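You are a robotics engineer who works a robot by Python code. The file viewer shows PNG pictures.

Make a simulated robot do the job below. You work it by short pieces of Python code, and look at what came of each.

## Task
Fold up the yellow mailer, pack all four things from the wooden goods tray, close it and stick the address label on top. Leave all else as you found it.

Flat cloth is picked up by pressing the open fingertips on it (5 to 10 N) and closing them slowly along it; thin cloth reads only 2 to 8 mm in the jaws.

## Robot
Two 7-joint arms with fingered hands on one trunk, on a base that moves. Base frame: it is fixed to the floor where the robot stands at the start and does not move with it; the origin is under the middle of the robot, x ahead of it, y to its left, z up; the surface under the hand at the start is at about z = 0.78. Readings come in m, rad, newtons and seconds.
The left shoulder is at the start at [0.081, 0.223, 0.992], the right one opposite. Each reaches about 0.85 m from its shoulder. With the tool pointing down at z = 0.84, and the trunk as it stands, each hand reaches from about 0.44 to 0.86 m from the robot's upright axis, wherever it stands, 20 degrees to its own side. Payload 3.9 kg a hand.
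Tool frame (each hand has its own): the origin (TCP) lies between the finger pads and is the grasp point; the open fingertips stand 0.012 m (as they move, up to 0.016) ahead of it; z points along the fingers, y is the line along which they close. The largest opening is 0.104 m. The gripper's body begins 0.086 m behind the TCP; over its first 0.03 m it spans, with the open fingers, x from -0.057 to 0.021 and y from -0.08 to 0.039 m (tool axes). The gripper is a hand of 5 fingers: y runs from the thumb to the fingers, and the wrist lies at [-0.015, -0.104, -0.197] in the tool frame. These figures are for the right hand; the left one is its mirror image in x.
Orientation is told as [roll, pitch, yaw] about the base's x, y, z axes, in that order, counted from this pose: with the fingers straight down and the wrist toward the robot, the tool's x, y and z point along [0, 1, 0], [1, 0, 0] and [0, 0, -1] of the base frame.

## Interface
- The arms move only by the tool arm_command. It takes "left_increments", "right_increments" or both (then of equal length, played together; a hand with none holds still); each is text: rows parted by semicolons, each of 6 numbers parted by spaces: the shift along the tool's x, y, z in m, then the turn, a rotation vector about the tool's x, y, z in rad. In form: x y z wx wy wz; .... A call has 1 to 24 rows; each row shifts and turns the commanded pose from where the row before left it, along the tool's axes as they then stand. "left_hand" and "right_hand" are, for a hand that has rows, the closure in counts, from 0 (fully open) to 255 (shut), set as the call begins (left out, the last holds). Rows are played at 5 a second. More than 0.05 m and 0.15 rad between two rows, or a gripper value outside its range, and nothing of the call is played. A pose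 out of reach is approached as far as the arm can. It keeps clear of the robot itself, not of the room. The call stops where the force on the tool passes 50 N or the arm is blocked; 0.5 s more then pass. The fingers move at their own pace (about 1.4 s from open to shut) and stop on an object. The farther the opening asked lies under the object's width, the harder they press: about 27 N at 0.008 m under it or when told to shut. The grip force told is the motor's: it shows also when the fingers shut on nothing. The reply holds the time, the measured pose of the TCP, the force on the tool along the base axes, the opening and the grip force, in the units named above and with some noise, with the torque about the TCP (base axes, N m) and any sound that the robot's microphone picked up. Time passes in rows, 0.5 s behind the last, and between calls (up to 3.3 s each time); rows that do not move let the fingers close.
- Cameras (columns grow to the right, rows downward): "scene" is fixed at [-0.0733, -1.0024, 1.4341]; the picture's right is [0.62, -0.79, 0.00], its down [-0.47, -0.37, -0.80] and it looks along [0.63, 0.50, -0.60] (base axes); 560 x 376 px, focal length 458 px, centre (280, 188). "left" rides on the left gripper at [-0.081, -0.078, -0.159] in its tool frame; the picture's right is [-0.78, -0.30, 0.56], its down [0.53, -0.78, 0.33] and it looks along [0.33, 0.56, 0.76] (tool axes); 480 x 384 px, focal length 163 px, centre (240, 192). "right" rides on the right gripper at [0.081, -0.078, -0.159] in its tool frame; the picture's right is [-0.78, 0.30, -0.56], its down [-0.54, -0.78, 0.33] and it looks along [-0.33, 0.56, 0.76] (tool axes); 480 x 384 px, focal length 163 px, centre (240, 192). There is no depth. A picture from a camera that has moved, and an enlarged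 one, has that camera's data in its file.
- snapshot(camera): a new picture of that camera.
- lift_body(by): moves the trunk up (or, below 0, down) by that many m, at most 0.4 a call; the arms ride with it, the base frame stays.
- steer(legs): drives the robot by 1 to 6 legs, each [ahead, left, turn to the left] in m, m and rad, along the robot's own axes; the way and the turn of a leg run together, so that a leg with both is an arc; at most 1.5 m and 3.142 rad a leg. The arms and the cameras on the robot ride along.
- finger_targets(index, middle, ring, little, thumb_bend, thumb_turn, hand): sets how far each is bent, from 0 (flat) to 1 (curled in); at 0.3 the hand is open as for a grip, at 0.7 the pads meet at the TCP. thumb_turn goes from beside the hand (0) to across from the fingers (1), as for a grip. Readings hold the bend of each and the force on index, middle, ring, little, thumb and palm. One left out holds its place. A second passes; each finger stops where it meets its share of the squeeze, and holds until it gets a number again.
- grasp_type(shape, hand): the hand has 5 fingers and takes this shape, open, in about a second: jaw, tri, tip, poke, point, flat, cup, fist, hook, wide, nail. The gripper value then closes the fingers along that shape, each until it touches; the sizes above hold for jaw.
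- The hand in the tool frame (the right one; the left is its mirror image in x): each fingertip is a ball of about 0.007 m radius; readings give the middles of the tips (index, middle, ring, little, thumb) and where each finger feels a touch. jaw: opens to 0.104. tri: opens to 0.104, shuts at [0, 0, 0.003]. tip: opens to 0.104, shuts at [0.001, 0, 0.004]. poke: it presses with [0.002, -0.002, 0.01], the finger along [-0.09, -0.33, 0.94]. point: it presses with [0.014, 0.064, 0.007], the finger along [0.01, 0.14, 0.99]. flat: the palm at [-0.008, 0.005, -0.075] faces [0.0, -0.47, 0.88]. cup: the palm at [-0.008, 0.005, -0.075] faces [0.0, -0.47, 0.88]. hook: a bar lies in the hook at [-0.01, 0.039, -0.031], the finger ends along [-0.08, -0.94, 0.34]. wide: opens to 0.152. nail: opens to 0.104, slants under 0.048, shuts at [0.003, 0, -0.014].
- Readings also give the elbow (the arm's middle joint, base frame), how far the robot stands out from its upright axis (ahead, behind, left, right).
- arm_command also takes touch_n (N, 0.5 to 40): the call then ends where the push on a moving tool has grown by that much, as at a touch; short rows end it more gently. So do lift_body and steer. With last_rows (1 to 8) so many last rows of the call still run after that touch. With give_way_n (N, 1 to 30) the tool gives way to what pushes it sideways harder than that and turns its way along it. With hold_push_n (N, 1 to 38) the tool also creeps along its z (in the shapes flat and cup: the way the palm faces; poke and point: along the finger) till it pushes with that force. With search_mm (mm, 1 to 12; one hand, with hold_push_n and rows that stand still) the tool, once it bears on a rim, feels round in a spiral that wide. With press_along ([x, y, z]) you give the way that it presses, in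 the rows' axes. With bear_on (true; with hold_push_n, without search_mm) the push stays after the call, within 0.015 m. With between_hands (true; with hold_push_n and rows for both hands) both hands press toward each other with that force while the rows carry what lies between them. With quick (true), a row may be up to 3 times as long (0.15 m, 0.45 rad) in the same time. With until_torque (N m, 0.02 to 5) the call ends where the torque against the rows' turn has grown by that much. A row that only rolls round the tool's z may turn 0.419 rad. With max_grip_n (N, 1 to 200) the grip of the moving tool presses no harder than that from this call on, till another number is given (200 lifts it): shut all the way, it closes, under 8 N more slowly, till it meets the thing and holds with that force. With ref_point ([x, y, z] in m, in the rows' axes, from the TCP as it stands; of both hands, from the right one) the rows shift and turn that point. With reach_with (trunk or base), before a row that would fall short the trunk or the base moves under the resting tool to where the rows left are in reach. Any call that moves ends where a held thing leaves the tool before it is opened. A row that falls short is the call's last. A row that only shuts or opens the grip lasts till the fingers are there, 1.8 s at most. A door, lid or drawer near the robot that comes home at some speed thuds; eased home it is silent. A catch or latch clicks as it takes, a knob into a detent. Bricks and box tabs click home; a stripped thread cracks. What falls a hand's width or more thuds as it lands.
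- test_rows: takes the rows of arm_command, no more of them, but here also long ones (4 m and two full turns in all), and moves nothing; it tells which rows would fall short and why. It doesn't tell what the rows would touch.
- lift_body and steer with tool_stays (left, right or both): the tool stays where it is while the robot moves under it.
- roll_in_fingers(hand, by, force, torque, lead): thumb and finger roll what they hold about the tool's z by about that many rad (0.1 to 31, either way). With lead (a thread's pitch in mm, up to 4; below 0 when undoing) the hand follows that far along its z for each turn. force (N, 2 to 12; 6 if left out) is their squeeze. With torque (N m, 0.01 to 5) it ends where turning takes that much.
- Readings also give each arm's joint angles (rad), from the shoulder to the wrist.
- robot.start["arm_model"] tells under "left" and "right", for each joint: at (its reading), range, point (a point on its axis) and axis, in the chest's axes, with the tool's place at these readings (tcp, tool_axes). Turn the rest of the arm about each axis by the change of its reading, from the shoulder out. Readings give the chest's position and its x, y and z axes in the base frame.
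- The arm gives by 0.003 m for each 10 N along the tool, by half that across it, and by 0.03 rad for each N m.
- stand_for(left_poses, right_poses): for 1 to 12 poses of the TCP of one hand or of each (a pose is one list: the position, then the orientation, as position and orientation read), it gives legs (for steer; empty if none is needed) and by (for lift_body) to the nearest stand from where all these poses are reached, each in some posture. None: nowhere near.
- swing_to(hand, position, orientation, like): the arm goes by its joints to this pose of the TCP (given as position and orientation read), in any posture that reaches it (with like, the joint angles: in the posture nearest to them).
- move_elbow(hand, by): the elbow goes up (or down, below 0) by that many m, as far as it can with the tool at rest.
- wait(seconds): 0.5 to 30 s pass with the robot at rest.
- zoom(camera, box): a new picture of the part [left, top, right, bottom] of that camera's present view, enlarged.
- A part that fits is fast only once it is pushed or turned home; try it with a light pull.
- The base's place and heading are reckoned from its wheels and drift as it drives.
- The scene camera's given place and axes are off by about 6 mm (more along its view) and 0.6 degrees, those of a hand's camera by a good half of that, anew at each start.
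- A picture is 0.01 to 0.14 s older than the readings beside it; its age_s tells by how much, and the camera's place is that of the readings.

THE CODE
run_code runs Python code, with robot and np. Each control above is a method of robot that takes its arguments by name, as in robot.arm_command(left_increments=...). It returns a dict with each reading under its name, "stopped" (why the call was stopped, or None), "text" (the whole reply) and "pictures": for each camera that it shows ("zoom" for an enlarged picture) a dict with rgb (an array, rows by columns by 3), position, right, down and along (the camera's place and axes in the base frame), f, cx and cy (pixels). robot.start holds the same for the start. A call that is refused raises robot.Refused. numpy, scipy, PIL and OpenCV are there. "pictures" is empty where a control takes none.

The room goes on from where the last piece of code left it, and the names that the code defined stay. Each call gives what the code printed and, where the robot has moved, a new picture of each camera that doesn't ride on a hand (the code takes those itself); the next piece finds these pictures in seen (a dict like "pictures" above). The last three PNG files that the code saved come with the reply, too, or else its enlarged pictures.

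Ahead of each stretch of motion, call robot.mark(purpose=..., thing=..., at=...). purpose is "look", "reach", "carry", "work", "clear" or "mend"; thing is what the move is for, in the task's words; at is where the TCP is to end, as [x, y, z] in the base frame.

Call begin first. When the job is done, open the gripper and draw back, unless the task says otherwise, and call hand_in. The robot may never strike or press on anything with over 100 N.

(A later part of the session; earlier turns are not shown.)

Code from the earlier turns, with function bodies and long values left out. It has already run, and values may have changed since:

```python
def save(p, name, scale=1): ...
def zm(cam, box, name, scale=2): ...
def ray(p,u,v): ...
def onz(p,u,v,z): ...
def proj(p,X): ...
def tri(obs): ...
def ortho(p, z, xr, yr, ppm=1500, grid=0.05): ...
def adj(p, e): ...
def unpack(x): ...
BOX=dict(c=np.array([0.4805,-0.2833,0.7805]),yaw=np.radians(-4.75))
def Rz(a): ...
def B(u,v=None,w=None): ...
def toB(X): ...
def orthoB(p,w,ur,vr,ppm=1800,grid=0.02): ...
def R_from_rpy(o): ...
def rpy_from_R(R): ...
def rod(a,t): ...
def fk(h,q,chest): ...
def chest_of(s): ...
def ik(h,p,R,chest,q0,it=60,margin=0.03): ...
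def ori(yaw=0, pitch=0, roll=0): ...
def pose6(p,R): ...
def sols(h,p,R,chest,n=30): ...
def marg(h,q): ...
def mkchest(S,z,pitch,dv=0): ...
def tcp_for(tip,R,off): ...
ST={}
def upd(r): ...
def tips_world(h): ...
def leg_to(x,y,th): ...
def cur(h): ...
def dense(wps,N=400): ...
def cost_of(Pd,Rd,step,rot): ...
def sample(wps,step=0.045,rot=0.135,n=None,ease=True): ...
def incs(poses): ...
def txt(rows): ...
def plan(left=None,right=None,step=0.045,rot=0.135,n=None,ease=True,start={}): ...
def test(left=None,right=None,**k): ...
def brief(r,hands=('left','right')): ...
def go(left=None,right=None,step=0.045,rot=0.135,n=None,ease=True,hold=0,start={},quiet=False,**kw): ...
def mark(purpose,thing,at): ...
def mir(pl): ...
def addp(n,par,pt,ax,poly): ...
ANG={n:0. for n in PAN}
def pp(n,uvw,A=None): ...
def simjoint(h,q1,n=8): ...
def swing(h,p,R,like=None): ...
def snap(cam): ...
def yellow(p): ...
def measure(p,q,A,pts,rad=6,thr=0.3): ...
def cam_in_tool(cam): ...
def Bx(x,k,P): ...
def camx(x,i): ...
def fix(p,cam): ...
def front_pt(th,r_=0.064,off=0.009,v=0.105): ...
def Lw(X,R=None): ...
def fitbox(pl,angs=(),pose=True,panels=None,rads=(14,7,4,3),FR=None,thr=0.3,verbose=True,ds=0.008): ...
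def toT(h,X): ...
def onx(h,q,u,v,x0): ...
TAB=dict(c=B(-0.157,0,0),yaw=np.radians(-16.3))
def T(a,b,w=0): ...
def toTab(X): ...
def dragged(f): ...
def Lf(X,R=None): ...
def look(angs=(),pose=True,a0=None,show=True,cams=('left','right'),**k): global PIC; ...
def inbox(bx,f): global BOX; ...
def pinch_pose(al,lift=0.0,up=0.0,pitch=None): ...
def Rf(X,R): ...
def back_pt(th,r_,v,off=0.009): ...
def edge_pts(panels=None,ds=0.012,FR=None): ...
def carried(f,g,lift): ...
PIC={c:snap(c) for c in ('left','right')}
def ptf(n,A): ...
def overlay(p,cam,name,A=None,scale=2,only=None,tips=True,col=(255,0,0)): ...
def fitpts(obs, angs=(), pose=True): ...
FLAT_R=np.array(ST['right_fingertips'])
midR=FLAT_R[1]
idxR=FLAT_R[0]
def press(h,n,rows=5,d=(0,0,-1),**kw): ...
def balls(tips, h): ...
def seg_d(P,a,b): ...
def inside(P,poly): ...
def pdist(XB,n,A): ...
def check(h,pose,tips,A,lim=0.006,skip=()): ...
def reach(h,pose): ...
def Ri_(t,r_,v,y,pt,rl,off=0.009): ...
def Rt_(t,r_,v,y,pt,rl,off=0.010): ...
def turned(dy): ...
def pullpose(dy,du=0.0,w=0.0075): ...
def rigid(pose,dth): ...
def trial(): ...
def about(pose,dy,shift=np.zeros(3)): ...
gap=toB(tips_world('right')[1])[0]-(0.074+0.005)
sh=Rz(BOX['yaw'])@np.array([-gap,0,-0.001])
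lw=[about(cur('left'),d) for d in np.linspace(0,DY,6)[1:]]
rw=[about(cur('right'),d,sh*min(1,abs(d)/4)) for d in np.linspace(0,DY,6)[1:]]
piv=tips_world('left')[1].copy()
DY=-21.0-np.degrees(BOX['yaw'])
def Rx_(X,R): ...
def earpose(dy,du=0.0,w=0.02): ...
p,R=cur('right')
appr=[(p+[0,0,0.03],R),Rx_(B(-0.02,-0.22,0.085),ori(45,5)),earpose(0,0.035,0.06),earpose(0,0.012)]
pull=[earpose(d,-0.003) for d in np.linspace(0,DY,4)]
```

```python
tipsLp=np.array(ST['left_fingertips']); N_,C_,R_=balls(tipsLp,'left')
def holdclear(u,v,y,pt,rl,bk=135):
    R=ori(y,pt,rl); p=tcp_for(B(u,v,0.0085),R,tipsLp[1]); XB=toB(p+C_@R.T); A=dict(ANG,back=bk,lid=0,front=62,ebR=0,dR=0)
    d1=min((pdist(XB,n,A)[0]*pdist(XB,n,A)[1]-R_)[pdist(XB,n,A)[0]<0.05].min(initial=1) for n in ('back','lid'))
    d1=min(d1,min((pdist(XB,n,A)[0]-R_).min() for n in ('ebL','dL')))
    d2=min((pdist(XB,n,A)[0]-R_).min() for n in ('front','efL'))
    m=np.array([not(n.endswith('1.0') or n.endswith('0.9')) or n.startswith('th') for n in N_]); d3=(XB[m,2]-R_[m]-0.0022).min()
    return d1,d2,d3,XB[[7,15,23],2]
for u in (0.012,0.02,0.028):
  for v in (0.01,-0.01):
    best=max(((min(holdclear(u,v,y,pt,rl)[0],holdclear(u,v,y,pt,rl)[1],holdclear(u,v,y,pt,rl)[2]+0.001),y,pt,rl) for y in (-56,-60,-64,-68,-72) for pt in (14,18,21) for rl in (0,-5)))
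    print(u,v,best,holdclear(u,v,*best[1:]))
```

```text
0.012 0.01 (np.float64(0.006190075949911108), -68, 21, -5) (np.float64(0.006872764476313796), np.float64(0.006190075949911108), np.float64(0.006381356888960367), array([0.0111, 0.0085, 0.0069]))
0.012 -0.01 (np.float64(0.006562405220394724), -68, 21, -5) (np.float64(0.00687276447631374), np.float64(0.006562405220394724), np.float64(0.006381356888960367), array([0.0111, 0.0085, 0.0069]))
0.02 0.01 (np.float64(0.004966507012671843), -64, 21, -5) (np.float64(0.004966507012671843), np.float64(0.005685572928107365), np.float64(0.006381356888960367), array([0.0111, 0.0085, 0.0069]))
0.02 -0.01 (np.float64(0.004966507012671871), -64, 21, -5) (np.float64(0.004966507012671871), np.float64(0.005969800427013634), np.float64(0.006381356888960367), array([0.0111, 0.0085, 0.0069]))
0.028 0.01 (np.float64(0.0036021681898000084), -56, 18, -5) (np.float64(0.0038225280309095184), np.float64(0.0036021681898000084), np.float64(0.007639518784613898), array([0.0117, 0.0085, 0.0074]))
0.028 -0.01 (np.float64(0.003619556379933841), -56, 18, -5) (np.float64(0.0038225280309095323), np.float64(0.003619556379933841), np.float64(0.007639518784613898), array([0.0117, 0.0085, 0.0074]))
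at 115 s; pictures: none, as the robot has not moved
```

```python
DY=-21.0-np.degrees(BOX['yaw'])
p,R=cur('left'); RH=ori(-60+DY,17,-3)
lh=Lf(B(0.024,-0.005,0.0105),RH)
mark('mend','yellow mailer',lh[0])
go(left=[(p+[0,0,0.011],R),(lh[0]+[0,0,0.008],RH),lh],step=0.02,rot=0.1,quiet=True)
press('left',4,rows=5)
piv=tips_world('left')[1].copy(); piv[2]=BOX['c'][2]; print(toB(tips_world('left')))
p,R=cur('right')
appr=[(p+[0,0,0.03],R),Rx_(B(-0.02,-0.22,0.085),ori(45,5)),earpose(0,0.035,0.06),earpose(0,0.012)]
mark('mend','yellow mailer',appr[-1][0])
go(right=appr)
print(toB(tips_world('right')))
look(['front','efR'],rads=(8,4,3),cams=('left','right','scene'))
```

```text
> left_mean force: [-0.31, 1.8, 4.42]
  > left_touch: [-, [0.0113, 0.1053, -0.0149], [0.0332, 0.0971, -0.0192], -, -]
  > right_mean force: [0.5, -0.39, 2.98]
  > right_touch: [-, [-0.0096, 0.1059, -0.0149], -, -, -]
  > left joints allow a turn about the tool's z of: [4.712, -3.665]
L tcpB [ -6.4  88.3 -41. ] ypr [-78.8  16.3  -2.5] F_B [0.7 1.2 5. ] w 0.0959 ff [0.0, 3.7, 1.2, 0.0, 0.0, 0.0] q [ 1.28  0.64 -2.17  1.45  0.18  0.3   0.98]
R tcpB [-118.7 -226.9  -12.6] ypr [-5.2  0.6 -0.3] F_B [ 0.1 -0.1  3.9] w 0.0001 ff [0.0, 3.2, 0.1, 0.1, 0.1, 0.1] q [-0.01  0.88 -0.64  2.17  0.1  -1.13  1.  ]
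[[ 0.0009  0.0031  0.0101]
 [ 0.0253 -0.0044  0.0078]
 [ 0.045   0.0091  0.0078]
 [ 0.0621  0.0386  0.0124]
 [-0.0355  0.0414  0.0213]]
  > left_touch: [-, [0.0108, 0.1043, -0.0148], [0.0331, 0.0959, -0.0179], -, -]
  > right joints allow a turn about the tool's z of: [3.316, -1.571]
L tcpB [ -4.8  87.9 -40.9] ypr [-79.   16.5  -2.5] F_B [-0.2  0.6  5.4] w 0.0959 ff [0.1, 4.1, 1.1, 0.0, 0.1, 0.0] q [ 1.28  0.65 -2.17  1.45  0.18  0.3   0.98]
R tcpB [ -37.3 -249.9  -21.3] ypr [99.9 10.1  0.4] F_B [ 0.  -1.1  0.7] w 0.0001 ff [0.1, 0.0, 0.0, 0.0, 0.0, 0.0] q [ 0.69  0.73 -0.87  1.12  1.83 -1.43 -1.77]
[[-0.0634 -0.162   0.0201]
 [-0.0448 -0.149   0.0154]
 [-0.02   -0.154   0.0189]
 [ 0.0055 -0.1732  0.0271]
 [-0.0845 -0.2097  0.0352]]
fit: c [ 0.3895 -0.2197  0.7797] yaw -1.88 moved(B) [-0.7 -1.4  0. ] {'front': np.float64(63.4), 'efR': np.float64(-0.4)} n [122, 108, 106] med 0.6
at 122 s; pictures: scene, l.png, r.png, s.png
```

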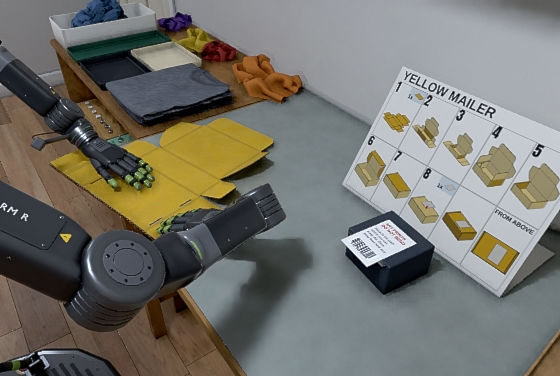

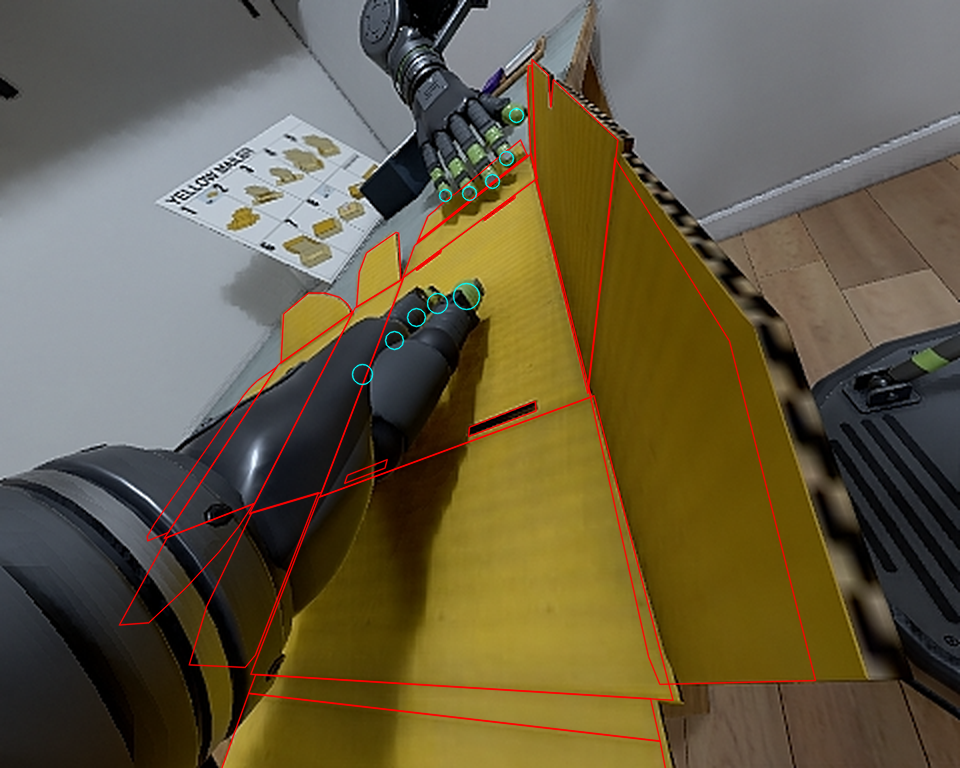

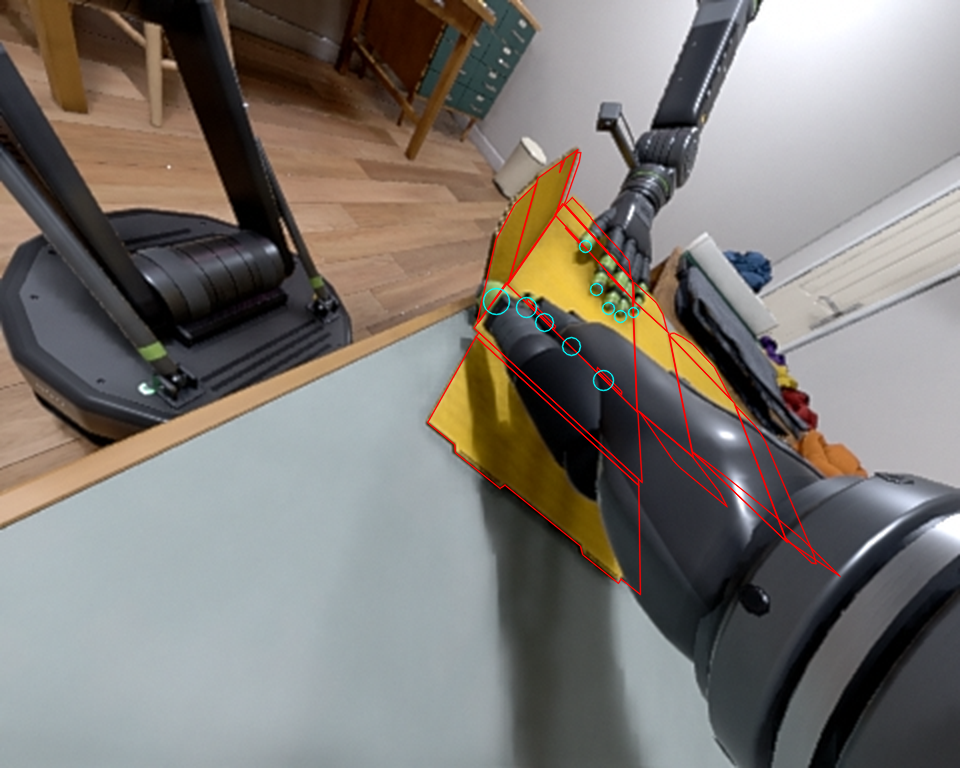

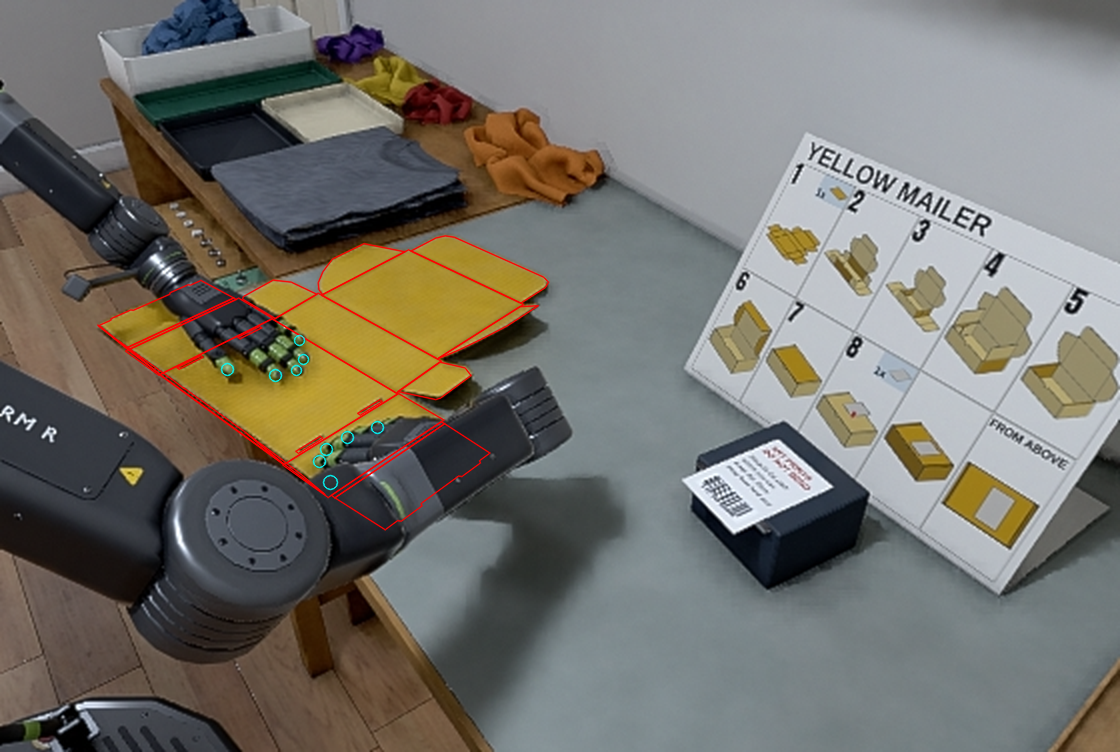

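```python
DY=-21.0-np.degrees(BOX['yaw']); piv=tips_world('left')[1:3].T@np.array([0.75,0.25]); piv[2]=BOX['c'][2]
pull=[earpose(d,-0.003-0.005*min(1,abs(d)/5)) for d in np.linspace(0,DY,5)]
mark('mend','yellow mailer',pull[-1][0])
go(right=pull,step=0.011)
BOX.update(turned(DY))
look([],pose=False,cams=('left','right','scene'))
```

```text
> left_touch: [-, [0.0112, 0.1047, -0.0144], [0.0331, 0.0957, -0.0181], -, -]
  > right_touch: [[0.0164, 0.1013, -0.0208], -, -, -, -]
  > right joints allow a turn about the tool's z of: [0.524, -3.316]
L tcpB [ -5.1  88.8 -40.2] ypr [-78.7  16.4  -2.5] F_B [-1.   1.2  6.3] w 0.0959 ff [0.0, 5.1, 0.4, 0.1, 0.0, 0.0] q [ 1.28  0.64 -2.17  1.45  0.18  0.3   0.98]
R tcpB [-136.7 -204.9  -24.4] ypr [81.1 10.4  0.2] F_B [ 1.1 -2.6  1.8] w 0.0959 ff [2.6, 0.0, 0.1, 0.1, 0.1, 0.1] q [ 0.29  1.03 -0.82  1.75  1.8  -0.86 -1.36]
at 125 s; pictures: scene, l.png, r.png, s.png
```

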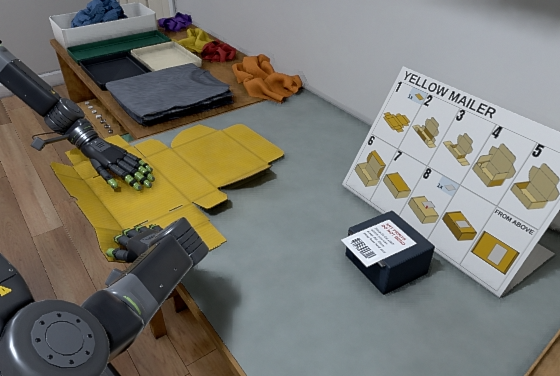

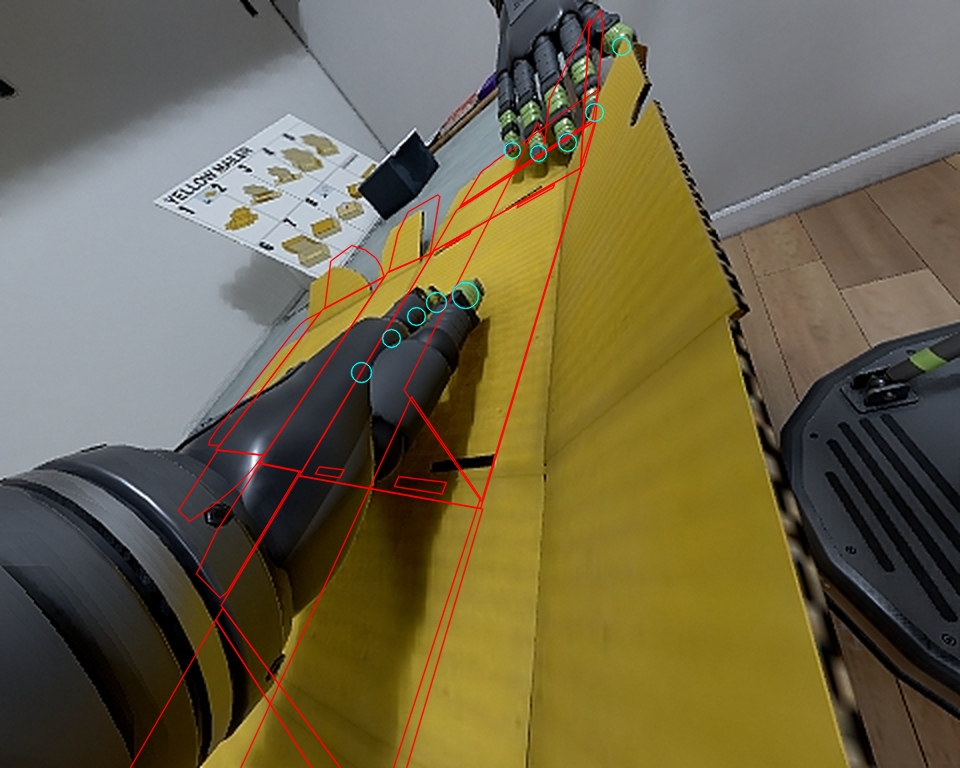

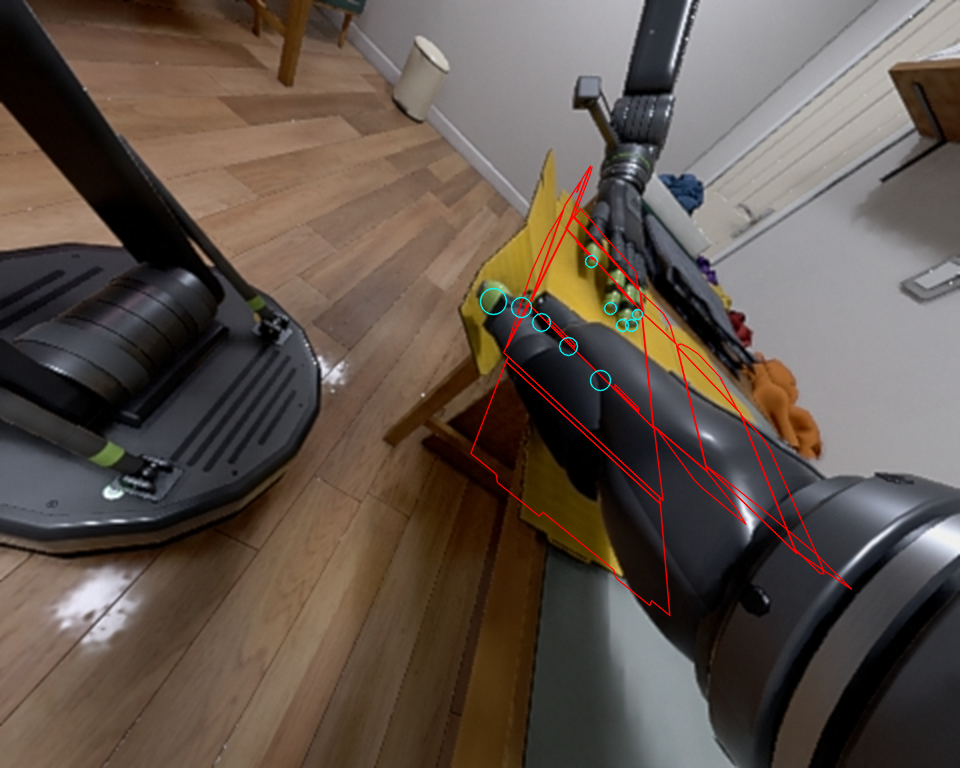

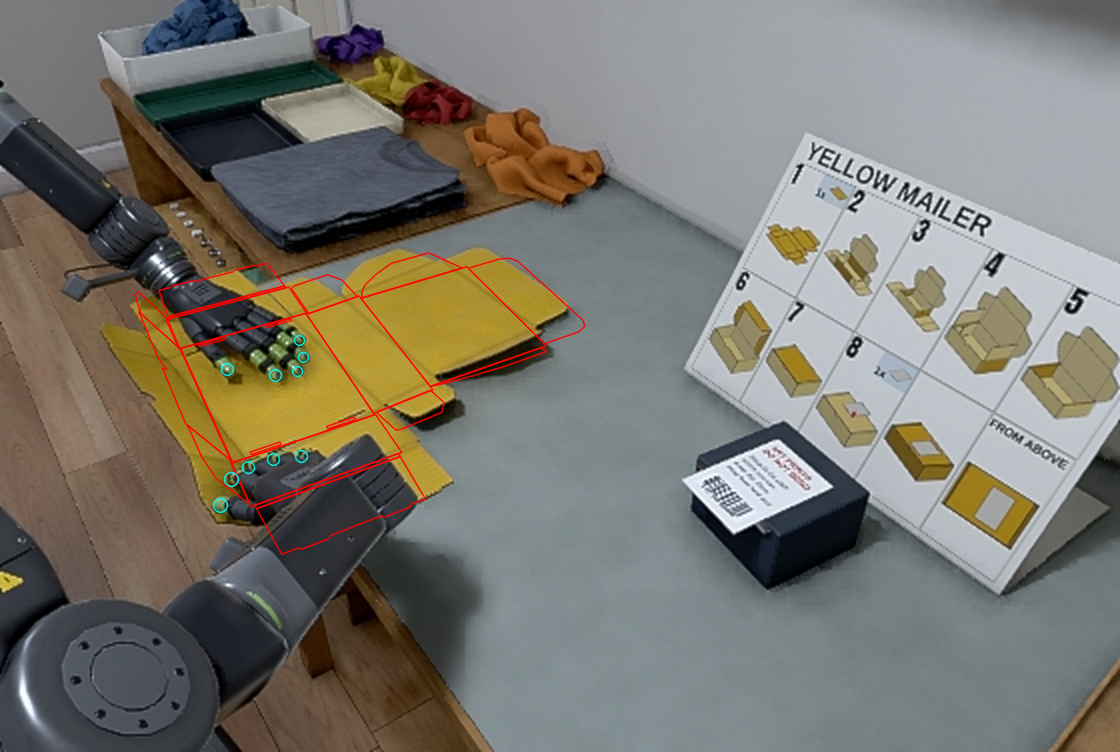

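```python
S=PIC['scene']; ANG.update(front=40,efR=-10)
fitpts([('scene',S,'iR',(72.7,-271.3),(454,480)),('scene',S,'efL',(-134,192),(101,326)),('scene',S,'tuck',(355,-105),(568,306)),('scene',S,'base',(42,-114),(352,414)),('left',PIC['left'],'base',(-42,114),(463,464)),('left',PIC['left'],'base',(-42,-114),(522,196)),('left',PIC['left'],'front',(-152,117),(735,316)),('right',PIC['right'],'iR',(-72.7,-271.3),(520,517))],angs=['front'])
fitbox(list(PIC.items()),angs=['back','lid','dR','front','ebR','efR'],rads=(8,4,3))
for c in PIC: overlay(PIC[c],c,c[0]+'.png')
print(toTab(BOX['c']),toB(tips_world('left')),toB(tips_world('right')))
```

```text
pts: c [ 0.3873 -0.2107  0.7797] yaw -12.98 {'front': 36.8} res [-1.   0.5  0.8 -2.2 -1.8  3.  -0.7  1.5 -2.7  0.2  0.5  1.8  0.5 -0.6  0.8  0.8]
fit: c [ 0.3865 -0.2111  0.7797] yaw -12.77 moved(B) [-0.6 -0.6  0. ] {'back': np.float64(3.4), 'lid': np.float64(-2.3), 'dR': np.float64(32.4), 'front': np.float64(37.8), 'ebR': np.float64(18.8), 'efR': np.float64(-6.6)} n [113, 85, 175] med 0.39
[0.0398 0.0644 0.    ] [[ 0.0064 -0.0035  0.0111]
 [ 0.0317 -0.0056  0.0073]
 [ 0.0487  0.0117  0.0093]
 [ 0.0597  0.0431  0.0134]
 [-0.0367  0.0271  0.0221]] [[-0.106  -0.1448  0.0168]
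 [-0.0843 -0.134   0.013 ]
 [-0.0605 -0.1423  0.0165]
 [-0.038  -0.1649  0.0246]
 [-0.1322 -0.1887  0.0323]]
at 125 s; pictures: l.png, r.png, s.png
```

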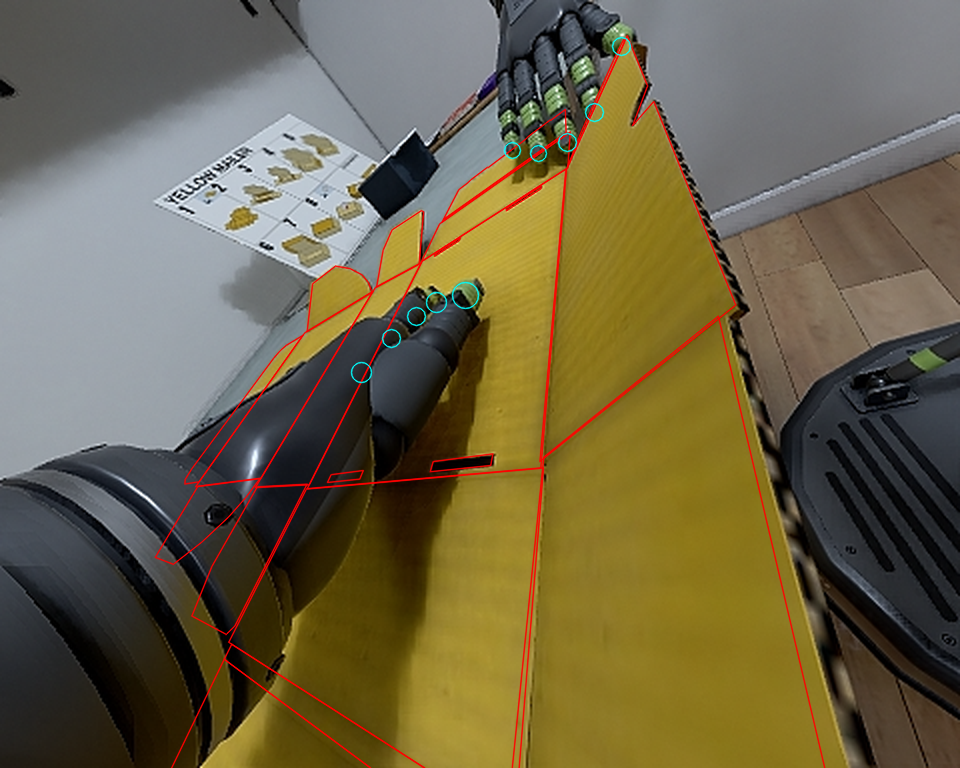

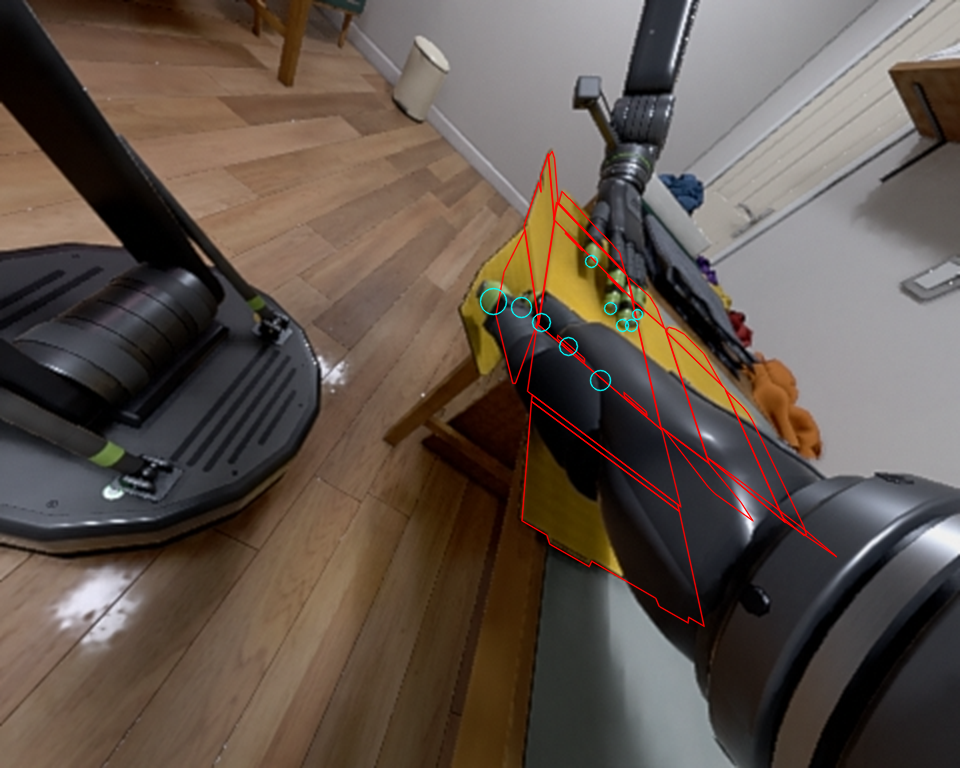

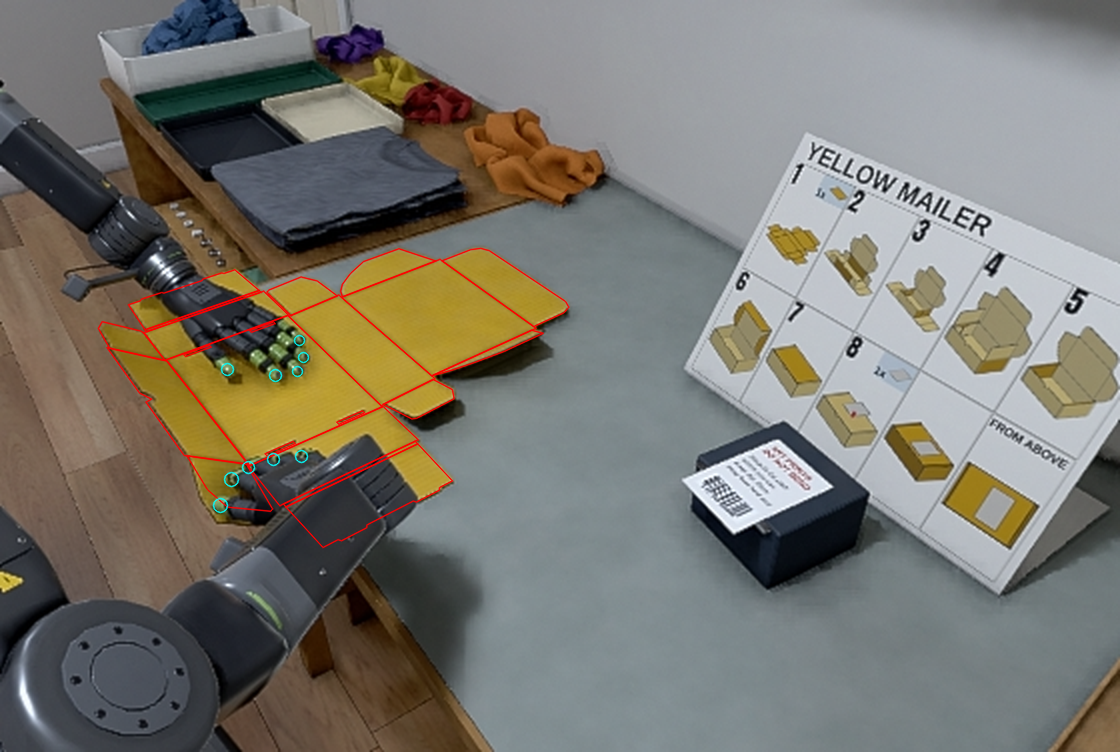

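```python
ANG.update(front=58,efR=-5)
def Rm_(t,r_,v,y,pt,rl,off=0.009): R=ori(y,pt,rl); return (tcp_for(back_pt(t,r_,v,off),R,midR),R)
A0=dict(ANG,lid=0,dR=32,ebR=19)
def solve_back(w,A,lo=0,hi=140):
    N,C,Rr=balls(FLAT_R,'right'); XB=toB(w[0]+C@w[1].T)
    for th in np.arange(lo,hi,1.0):
        worst=1
        for n in ('back','lid'):
            d,sg,X=pdist(XB,n,dict(A,back=th)); m=(np.abs(X[:,1])<0.11+Rr*0.8)&(X[:,0]>0.085)&(X[:,0]<0.3)
            if m.any():
                dd=np.where(sg>0,-d,d)-Rr; dd[~m]=1
                if dd.min()<worst: worst=dd.min(); who=(N[np.argmin(dd)],np.round(X[np.argmin(dd),:2]*1000))
        if worst>=0: return th,(who if worst<1 else None)
    return None,None
ent=[Rf(B(0.222,-0.185,0.0085),ori(74,18)),Rf(B(0.226,-0.125,0.0085),ori(74,18)),Rf(B(0.226,-0.088,0.012),ori(74,20,-5))]
mid=[Rm_(22,0.150,-0.078,74,26,-15,0.014),Rm_(36,0.160,-0.062,76,28,-26,0.014)]
top=[Rt_(58,0.105,-0.092,78,26,-22),Rt_(88,0.115,-0.092,88,22,-6),Rt_(112,0.118,-0.092,92,20,0),Rt_(130,0.118,-0.092,92,18,0)]
for w in ent+mid+top:
    th,who=solve_back(w,A0); print(round(reach('right',w),3),th,who,check('right',w,FLAT_R,dict(A0,back=max(th,3)),lim=0.005))
p,R=cur('right')
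away=[Rx_(B(-0.06,-0.165,0.03),ori(95,10)),Rx_(B(0.04,-0.235,0.07),ori(85,14)),Rf(B(0.19,-0.225,0.04),ori(75,18))]
for w in sample([cur('right')]+away+ent[:1],n=12)[0]: print(check('right',w,FLAT_R,ANG),end=' ')
test(right=away+ent+mid+top)
```

```text
0.652 0.0 None ['table:mid1.0 +1']
0.644 0.0 None ['dR:mid0.8 -2out@(222,-141)', 'table:mid1.0 +1']
0.635 14.0 ('idx0.8', array([ 196., -108.])) ['lid:idx0.8 +0out@(196,-108)', 'dR:idx0.5 -2out@(192,-128)', 'table:idx1.0 +3']
0.621 29.0 ('idx0.7', array([ 197., -110.])) ['lid:idx0.7 +2out@(197,-110)', 'dR:idx0.5 -0out@(195,-117)']
0.601 46.0 ('idx0.5', array([ 208., -108.])) ['lid:idx0.5 +1out@(208,-108)', 'dR:idx0.5 +2out@(208,-101)']
0.583 60.0 ('th0.8', array([ 186., -115.])) ['lid:th0.8 +1out@(186,-115)', 'dR:th0.8 +1out@(186,-108)']
0.574 88.0 ('th1.0', array([194., -92.])) ['lid:th1.0 +0out@(194,-92)', 'dR:th0.8 +3out@(198,-106)']
0.549 112.0 ('th1.0', array([197., -92.])) ['lid:th1.0 +0out@(197,-92)']
0.523 130.0 ('th1.0', array([197., -92.])) ['lid:th1.0 +0out@(197,-92)']
['efR:idx0.7 -8in@(-123,-170)', 'oR:mid1.0 +5in@(-83,-133)'] ['efR:idx1.0 -5in@(-102,-151)'] [] [] [] [] [] [] [] [] [] [] ['table:mid1.0 +1'] 20 rows: right hand would fall short: row 8 (row 8: the arm is stretched; short by 0.021 m and 0.0 rad; another posture of the arm reaches the last pose; with reach_with the robot looks for a place from which the rows are in reach)
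right fingertips at the last pose, as now bent (base frame): [[0.412, -0.264, 0.868], [0.436, -0.257, 0.866], [0.456, -0.271, 0.868], [0.474, -0.298, 0.873], [0.376, -0.302, 0.878]]
at 125 s; pictures: scene
```

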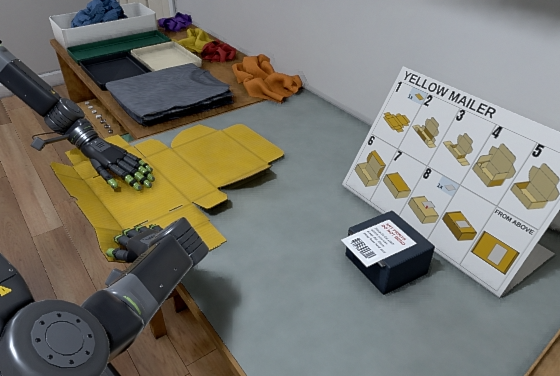

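```python
away=[Rx_(B(-0.06,-0.165,0.03),ori(95,10)),Rx_(B(0.04,-0.235,0.06),ori(85,14)),Rf(B(0.165,-0.235,0.05),ori(74,18))]
mark('reach','lid of the yellow mailer',ent[-1][0])
go(right=away,step=0.035,quiet=True)
r=upd(robot.lift_body(by=-0.06,tool_stays='both')); brief(r); print(ST['chest position'])
look(['back','lid','dR','front','ebR','efR'],a0=dict(front=55,efR=-8),rads=(12,8,4,3),cams=('left','right','scene'))
ent=[Rf(B(0.222,-0.185,0.0085),ori(74,18)),Rf(B(0.226,-0.125,0.0085),ori(74,18)),Rf(B(0.226,-0.088,0.012),ori(74,20,-5))]
mid=[Rm_(22,0.150,-0.078,74,26,-15,0.014),Rm_(36,0.160,-0.062,76,28,-26,0.014)]
top=[Rt_(58,0.105,-0.092,78,26,-22),Rt_(88,0.115,-0.092,88,22,-6),Rt_(112,0.118,-0.092,92,20,0),Rt_(130,0.118,-0.092,92,18,0)]
print([round(reach('right',w),3) for w in ent+mid+top]); test(right=[Rf(B(0.212,-0.215,0.02),ori(74,18))]+ent+mid+top)
```

```text
> left_touch: [-, [0.0107, 0.1049, -0.0156], [0.033, 0.0977, -0.0185], -, -]
L tcpB [-18.4  78.7 -40.9] ypr [-67.9  16.   -2.7] F_B [-0.7 -0.2  4.3] w 0.0959 ff [0.0, 4.3, 0.5, 0.0, 0.0, 0.0] q [ 1.5   0.71 -2.26  1.66  0.17  0.22  1.07]
R tcpB [ 127.8 -324.7    0.4] ypr [74.3 17.7 -0.3] F_B [ 0.3 -0.1 -0.6] w 0.0959 ff [0.0, 0.1, 0.1, 0.0, 0.0, 0.1] q [ 0.74  0.87 -0.69  1.08  2.01 -1.17 -1.47]
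[-0.0573, -0.17, 1.1551]
fit: c [ 0.386  -0.2131  0.7797] yaw -12.59 moved(B) [-0.1 -2.   0. ] {'back': np.float64(3.4), 'lid': np.float64(-2.2), 'dR': np.float64(32.5), 'front': np.float64(55.6), 'ebR': np.float64(18.9), 'efR': np.float64(-8.1)} n [106, 95, 194] med 0.36
[0.617, 0.608, 0.597, 0.583, 0.564, 0.548, 0.542, 0.517, 0.489]
14 rows: every row is in reach
right fingertips at the last pose, as now bent (base frame): [[0.413, -0.266, 0.868], [0.437, -0.259, 0.866], [0.458, -0.274, 0.868], [0.475, -0.301, 0.873], [0.377, -0.304, 0.877]]
at 129 s; pictures: scene, l.png, r.png, s.png
```

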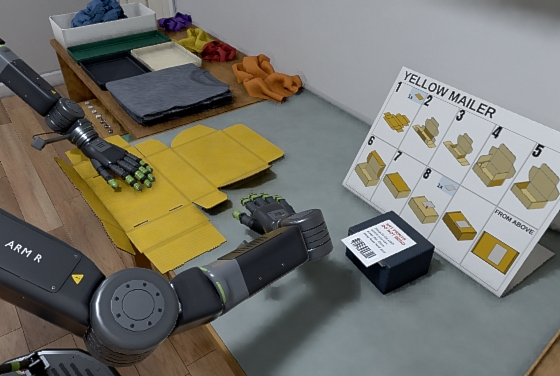

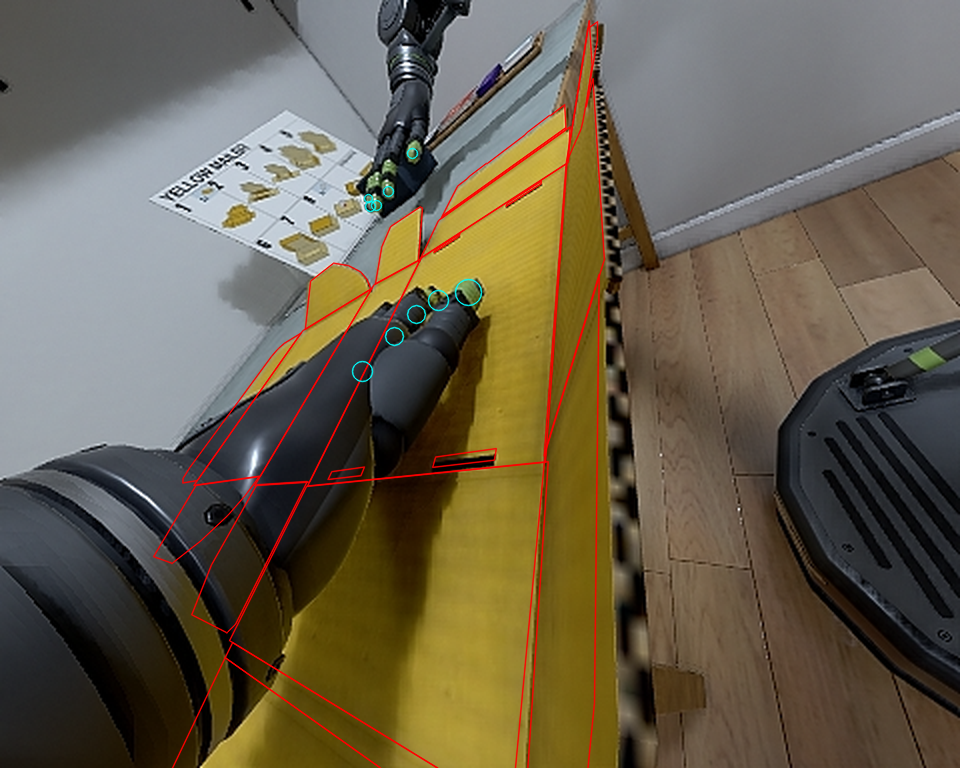

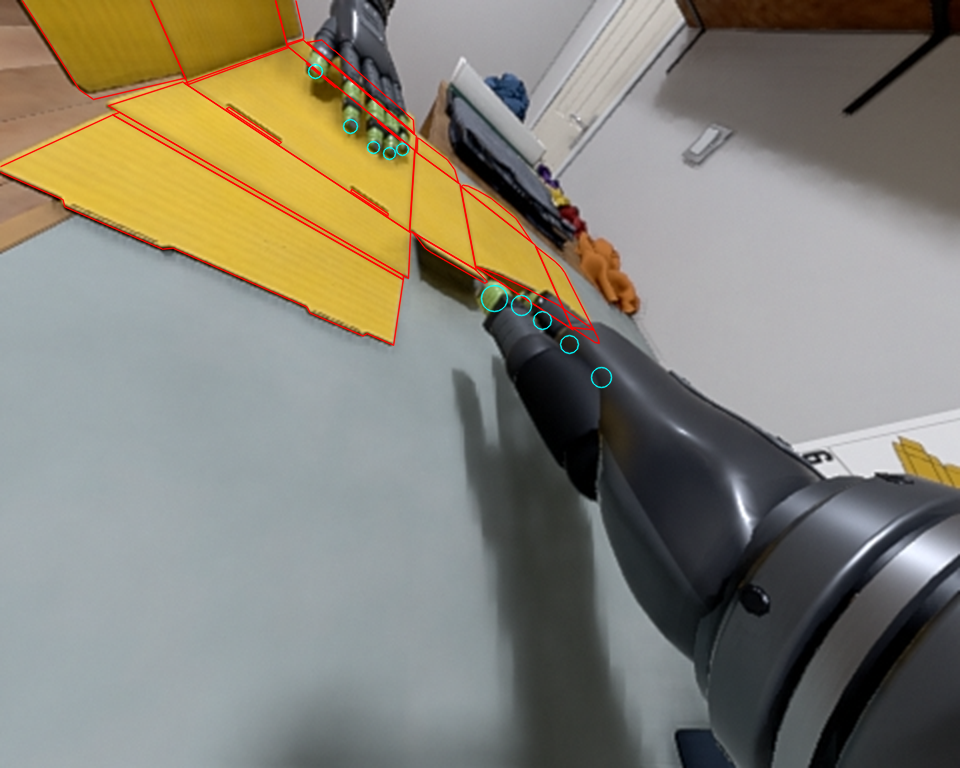

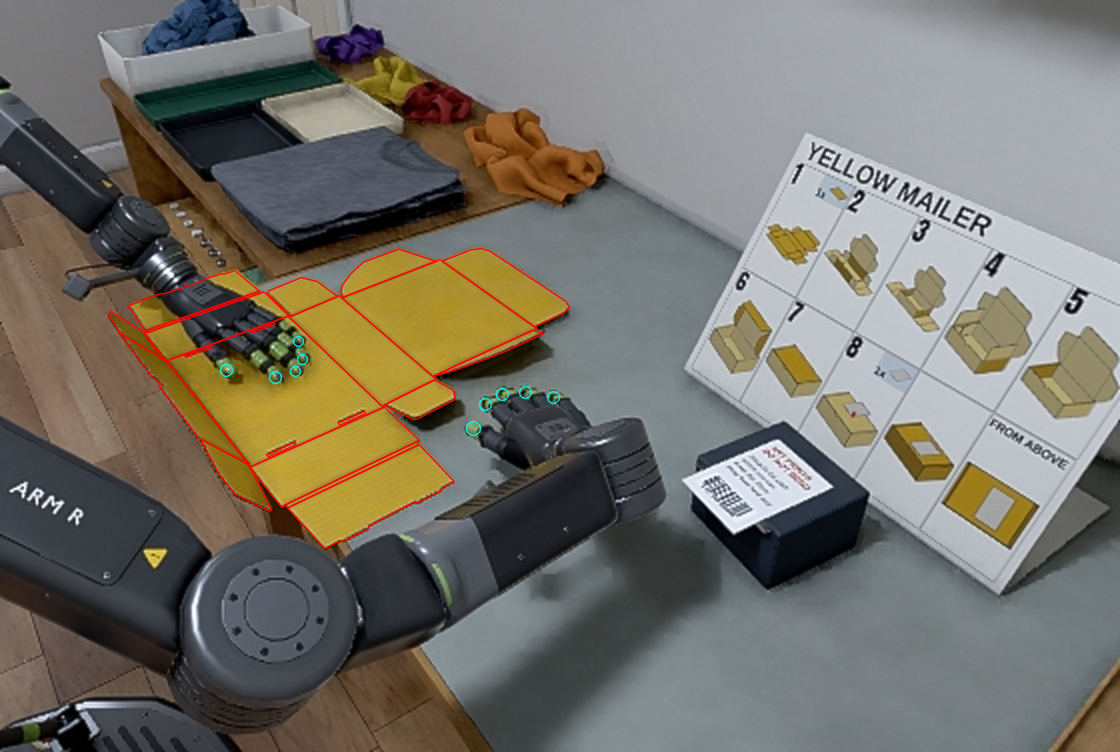

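```python
mark('work','back wall of the yellow mailer',top[-1][0])
press('left',23,rows=9,bear_on=True)
go(right=[Rf(B(0.212,-0.215,0.02),ori(74,18)),ent[0],Rf(B(0.225,-0.150,0.0085),ori(74,18))],step=0.03,quiet=True)
print(toB(tips_world('right'))[:3])
go(right=[ent[1],Rf(B(0.226,-0.105,0.011),ori(74,19,-2)),Rf(B(0.226,-0.088,0.014),ori(74,20,-5))],step=0.008)
print(toB(tips_world('right')))
look(['back','lid','dR','ebR'],a0=dict(back=14,dR=35),rads=(14,8,4,3),cams=('left','right','scene'))
```

```text
> left_mean force: [-1.02, 2.5, 16.16]
  > left_touch: [[-0.0119, 0.0963, -0.0219], [0.0107, 0.1071, -0.0181], [0.033, 0.0983, -0.0218], [0.0549, 0.0741, -0.0304], -]
  > right_mean force: [0.2, -0.25, -0.07]
  > left joints allow a turn about the tool's z of: [4.712, -3.316]
L tcpB [-14.8  80.8 -48.8] ypr [-68.3  19.5  -1.6] F_B [-1.7  1.4 23.1] w 0.0 ff [4.4, 11.1, 6.1, 0.7, 0.0, 0.1] q [ 1.4   0.74 -2.16  1.62  0.16  0.27  1.  ]
R tcpB [ 125.6 -323.3    0.3] ypr [74.  17.9 -0.5] F_B [-0.6 -0.3 -0.2] w 0.0959 ff [0.1, 0.0, 0.1, 0.0, 0.2, 0.0] q [ 0.73  0.87 -0.69  1.08  2.01 -1.17 -1.47]
[[ 0.2004 -0.1559  0.0088]
 [ 0.2246 -0.1512  0.0066]
 [ 0.2448 -0.167   0.0085]]
  > left_touch: [[-0.0108, 0.0946, -0.0185], [0.011, 0.1049, -0.016], [0.0322, 0.0955, -0.0196], -, -]
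  > right_touch: [[0.0127, 0.0844, -0.0454], -, -, -, -]
  > right joints allow a turn about the tool's z of: [0.524, -0.349]
L tcpB [-13.7  78.3 -46.5] ypr [-68.3  19.8  -1.5] F_B [-1.4 -1.1 23.6] w 0.0001 ff [2.8, 14.5, 6.5, 0.0, 0.0, 0.0] q [ 1.41  0.75 -2.16  1.63  0.16  0.26  1.  ]
R tcpB [ 194.7 -175.3  -44.7] ypr [73.6 20.1 -4.7] F_B [ 0.6 -2.3 -1.5] w 0.0959 ff [2.6, 0.0, 0.0, 0.1, 0.1, 0.1] q [ 0.87  0.49 -0.74  0.81  1.85 -0.99 -1.52]
[[ 0.2025 -0.0936  0.0068]
 [ 0.2268 -0.0884  0.0112]
 [ 0.2456 -0.1036  0.0136]
 [ 0.2591 -0.1331  0.0196]
 [ 0.1619 -0.1268  0.0155]]
fit: c [ 0.387  -0.2122  0.7797] yaw -12.75 moved(B) [0.8 1.2 0. ] {'back': np.float64(15.3), 'lid': np.float64(-3.2), 'dR': np.float64(32.6), 'ebR': np.float64(17.9)} n [91, 96, 163] med 0.42
at 136 s; pictures: scene, l.png, r.png, s.png
```

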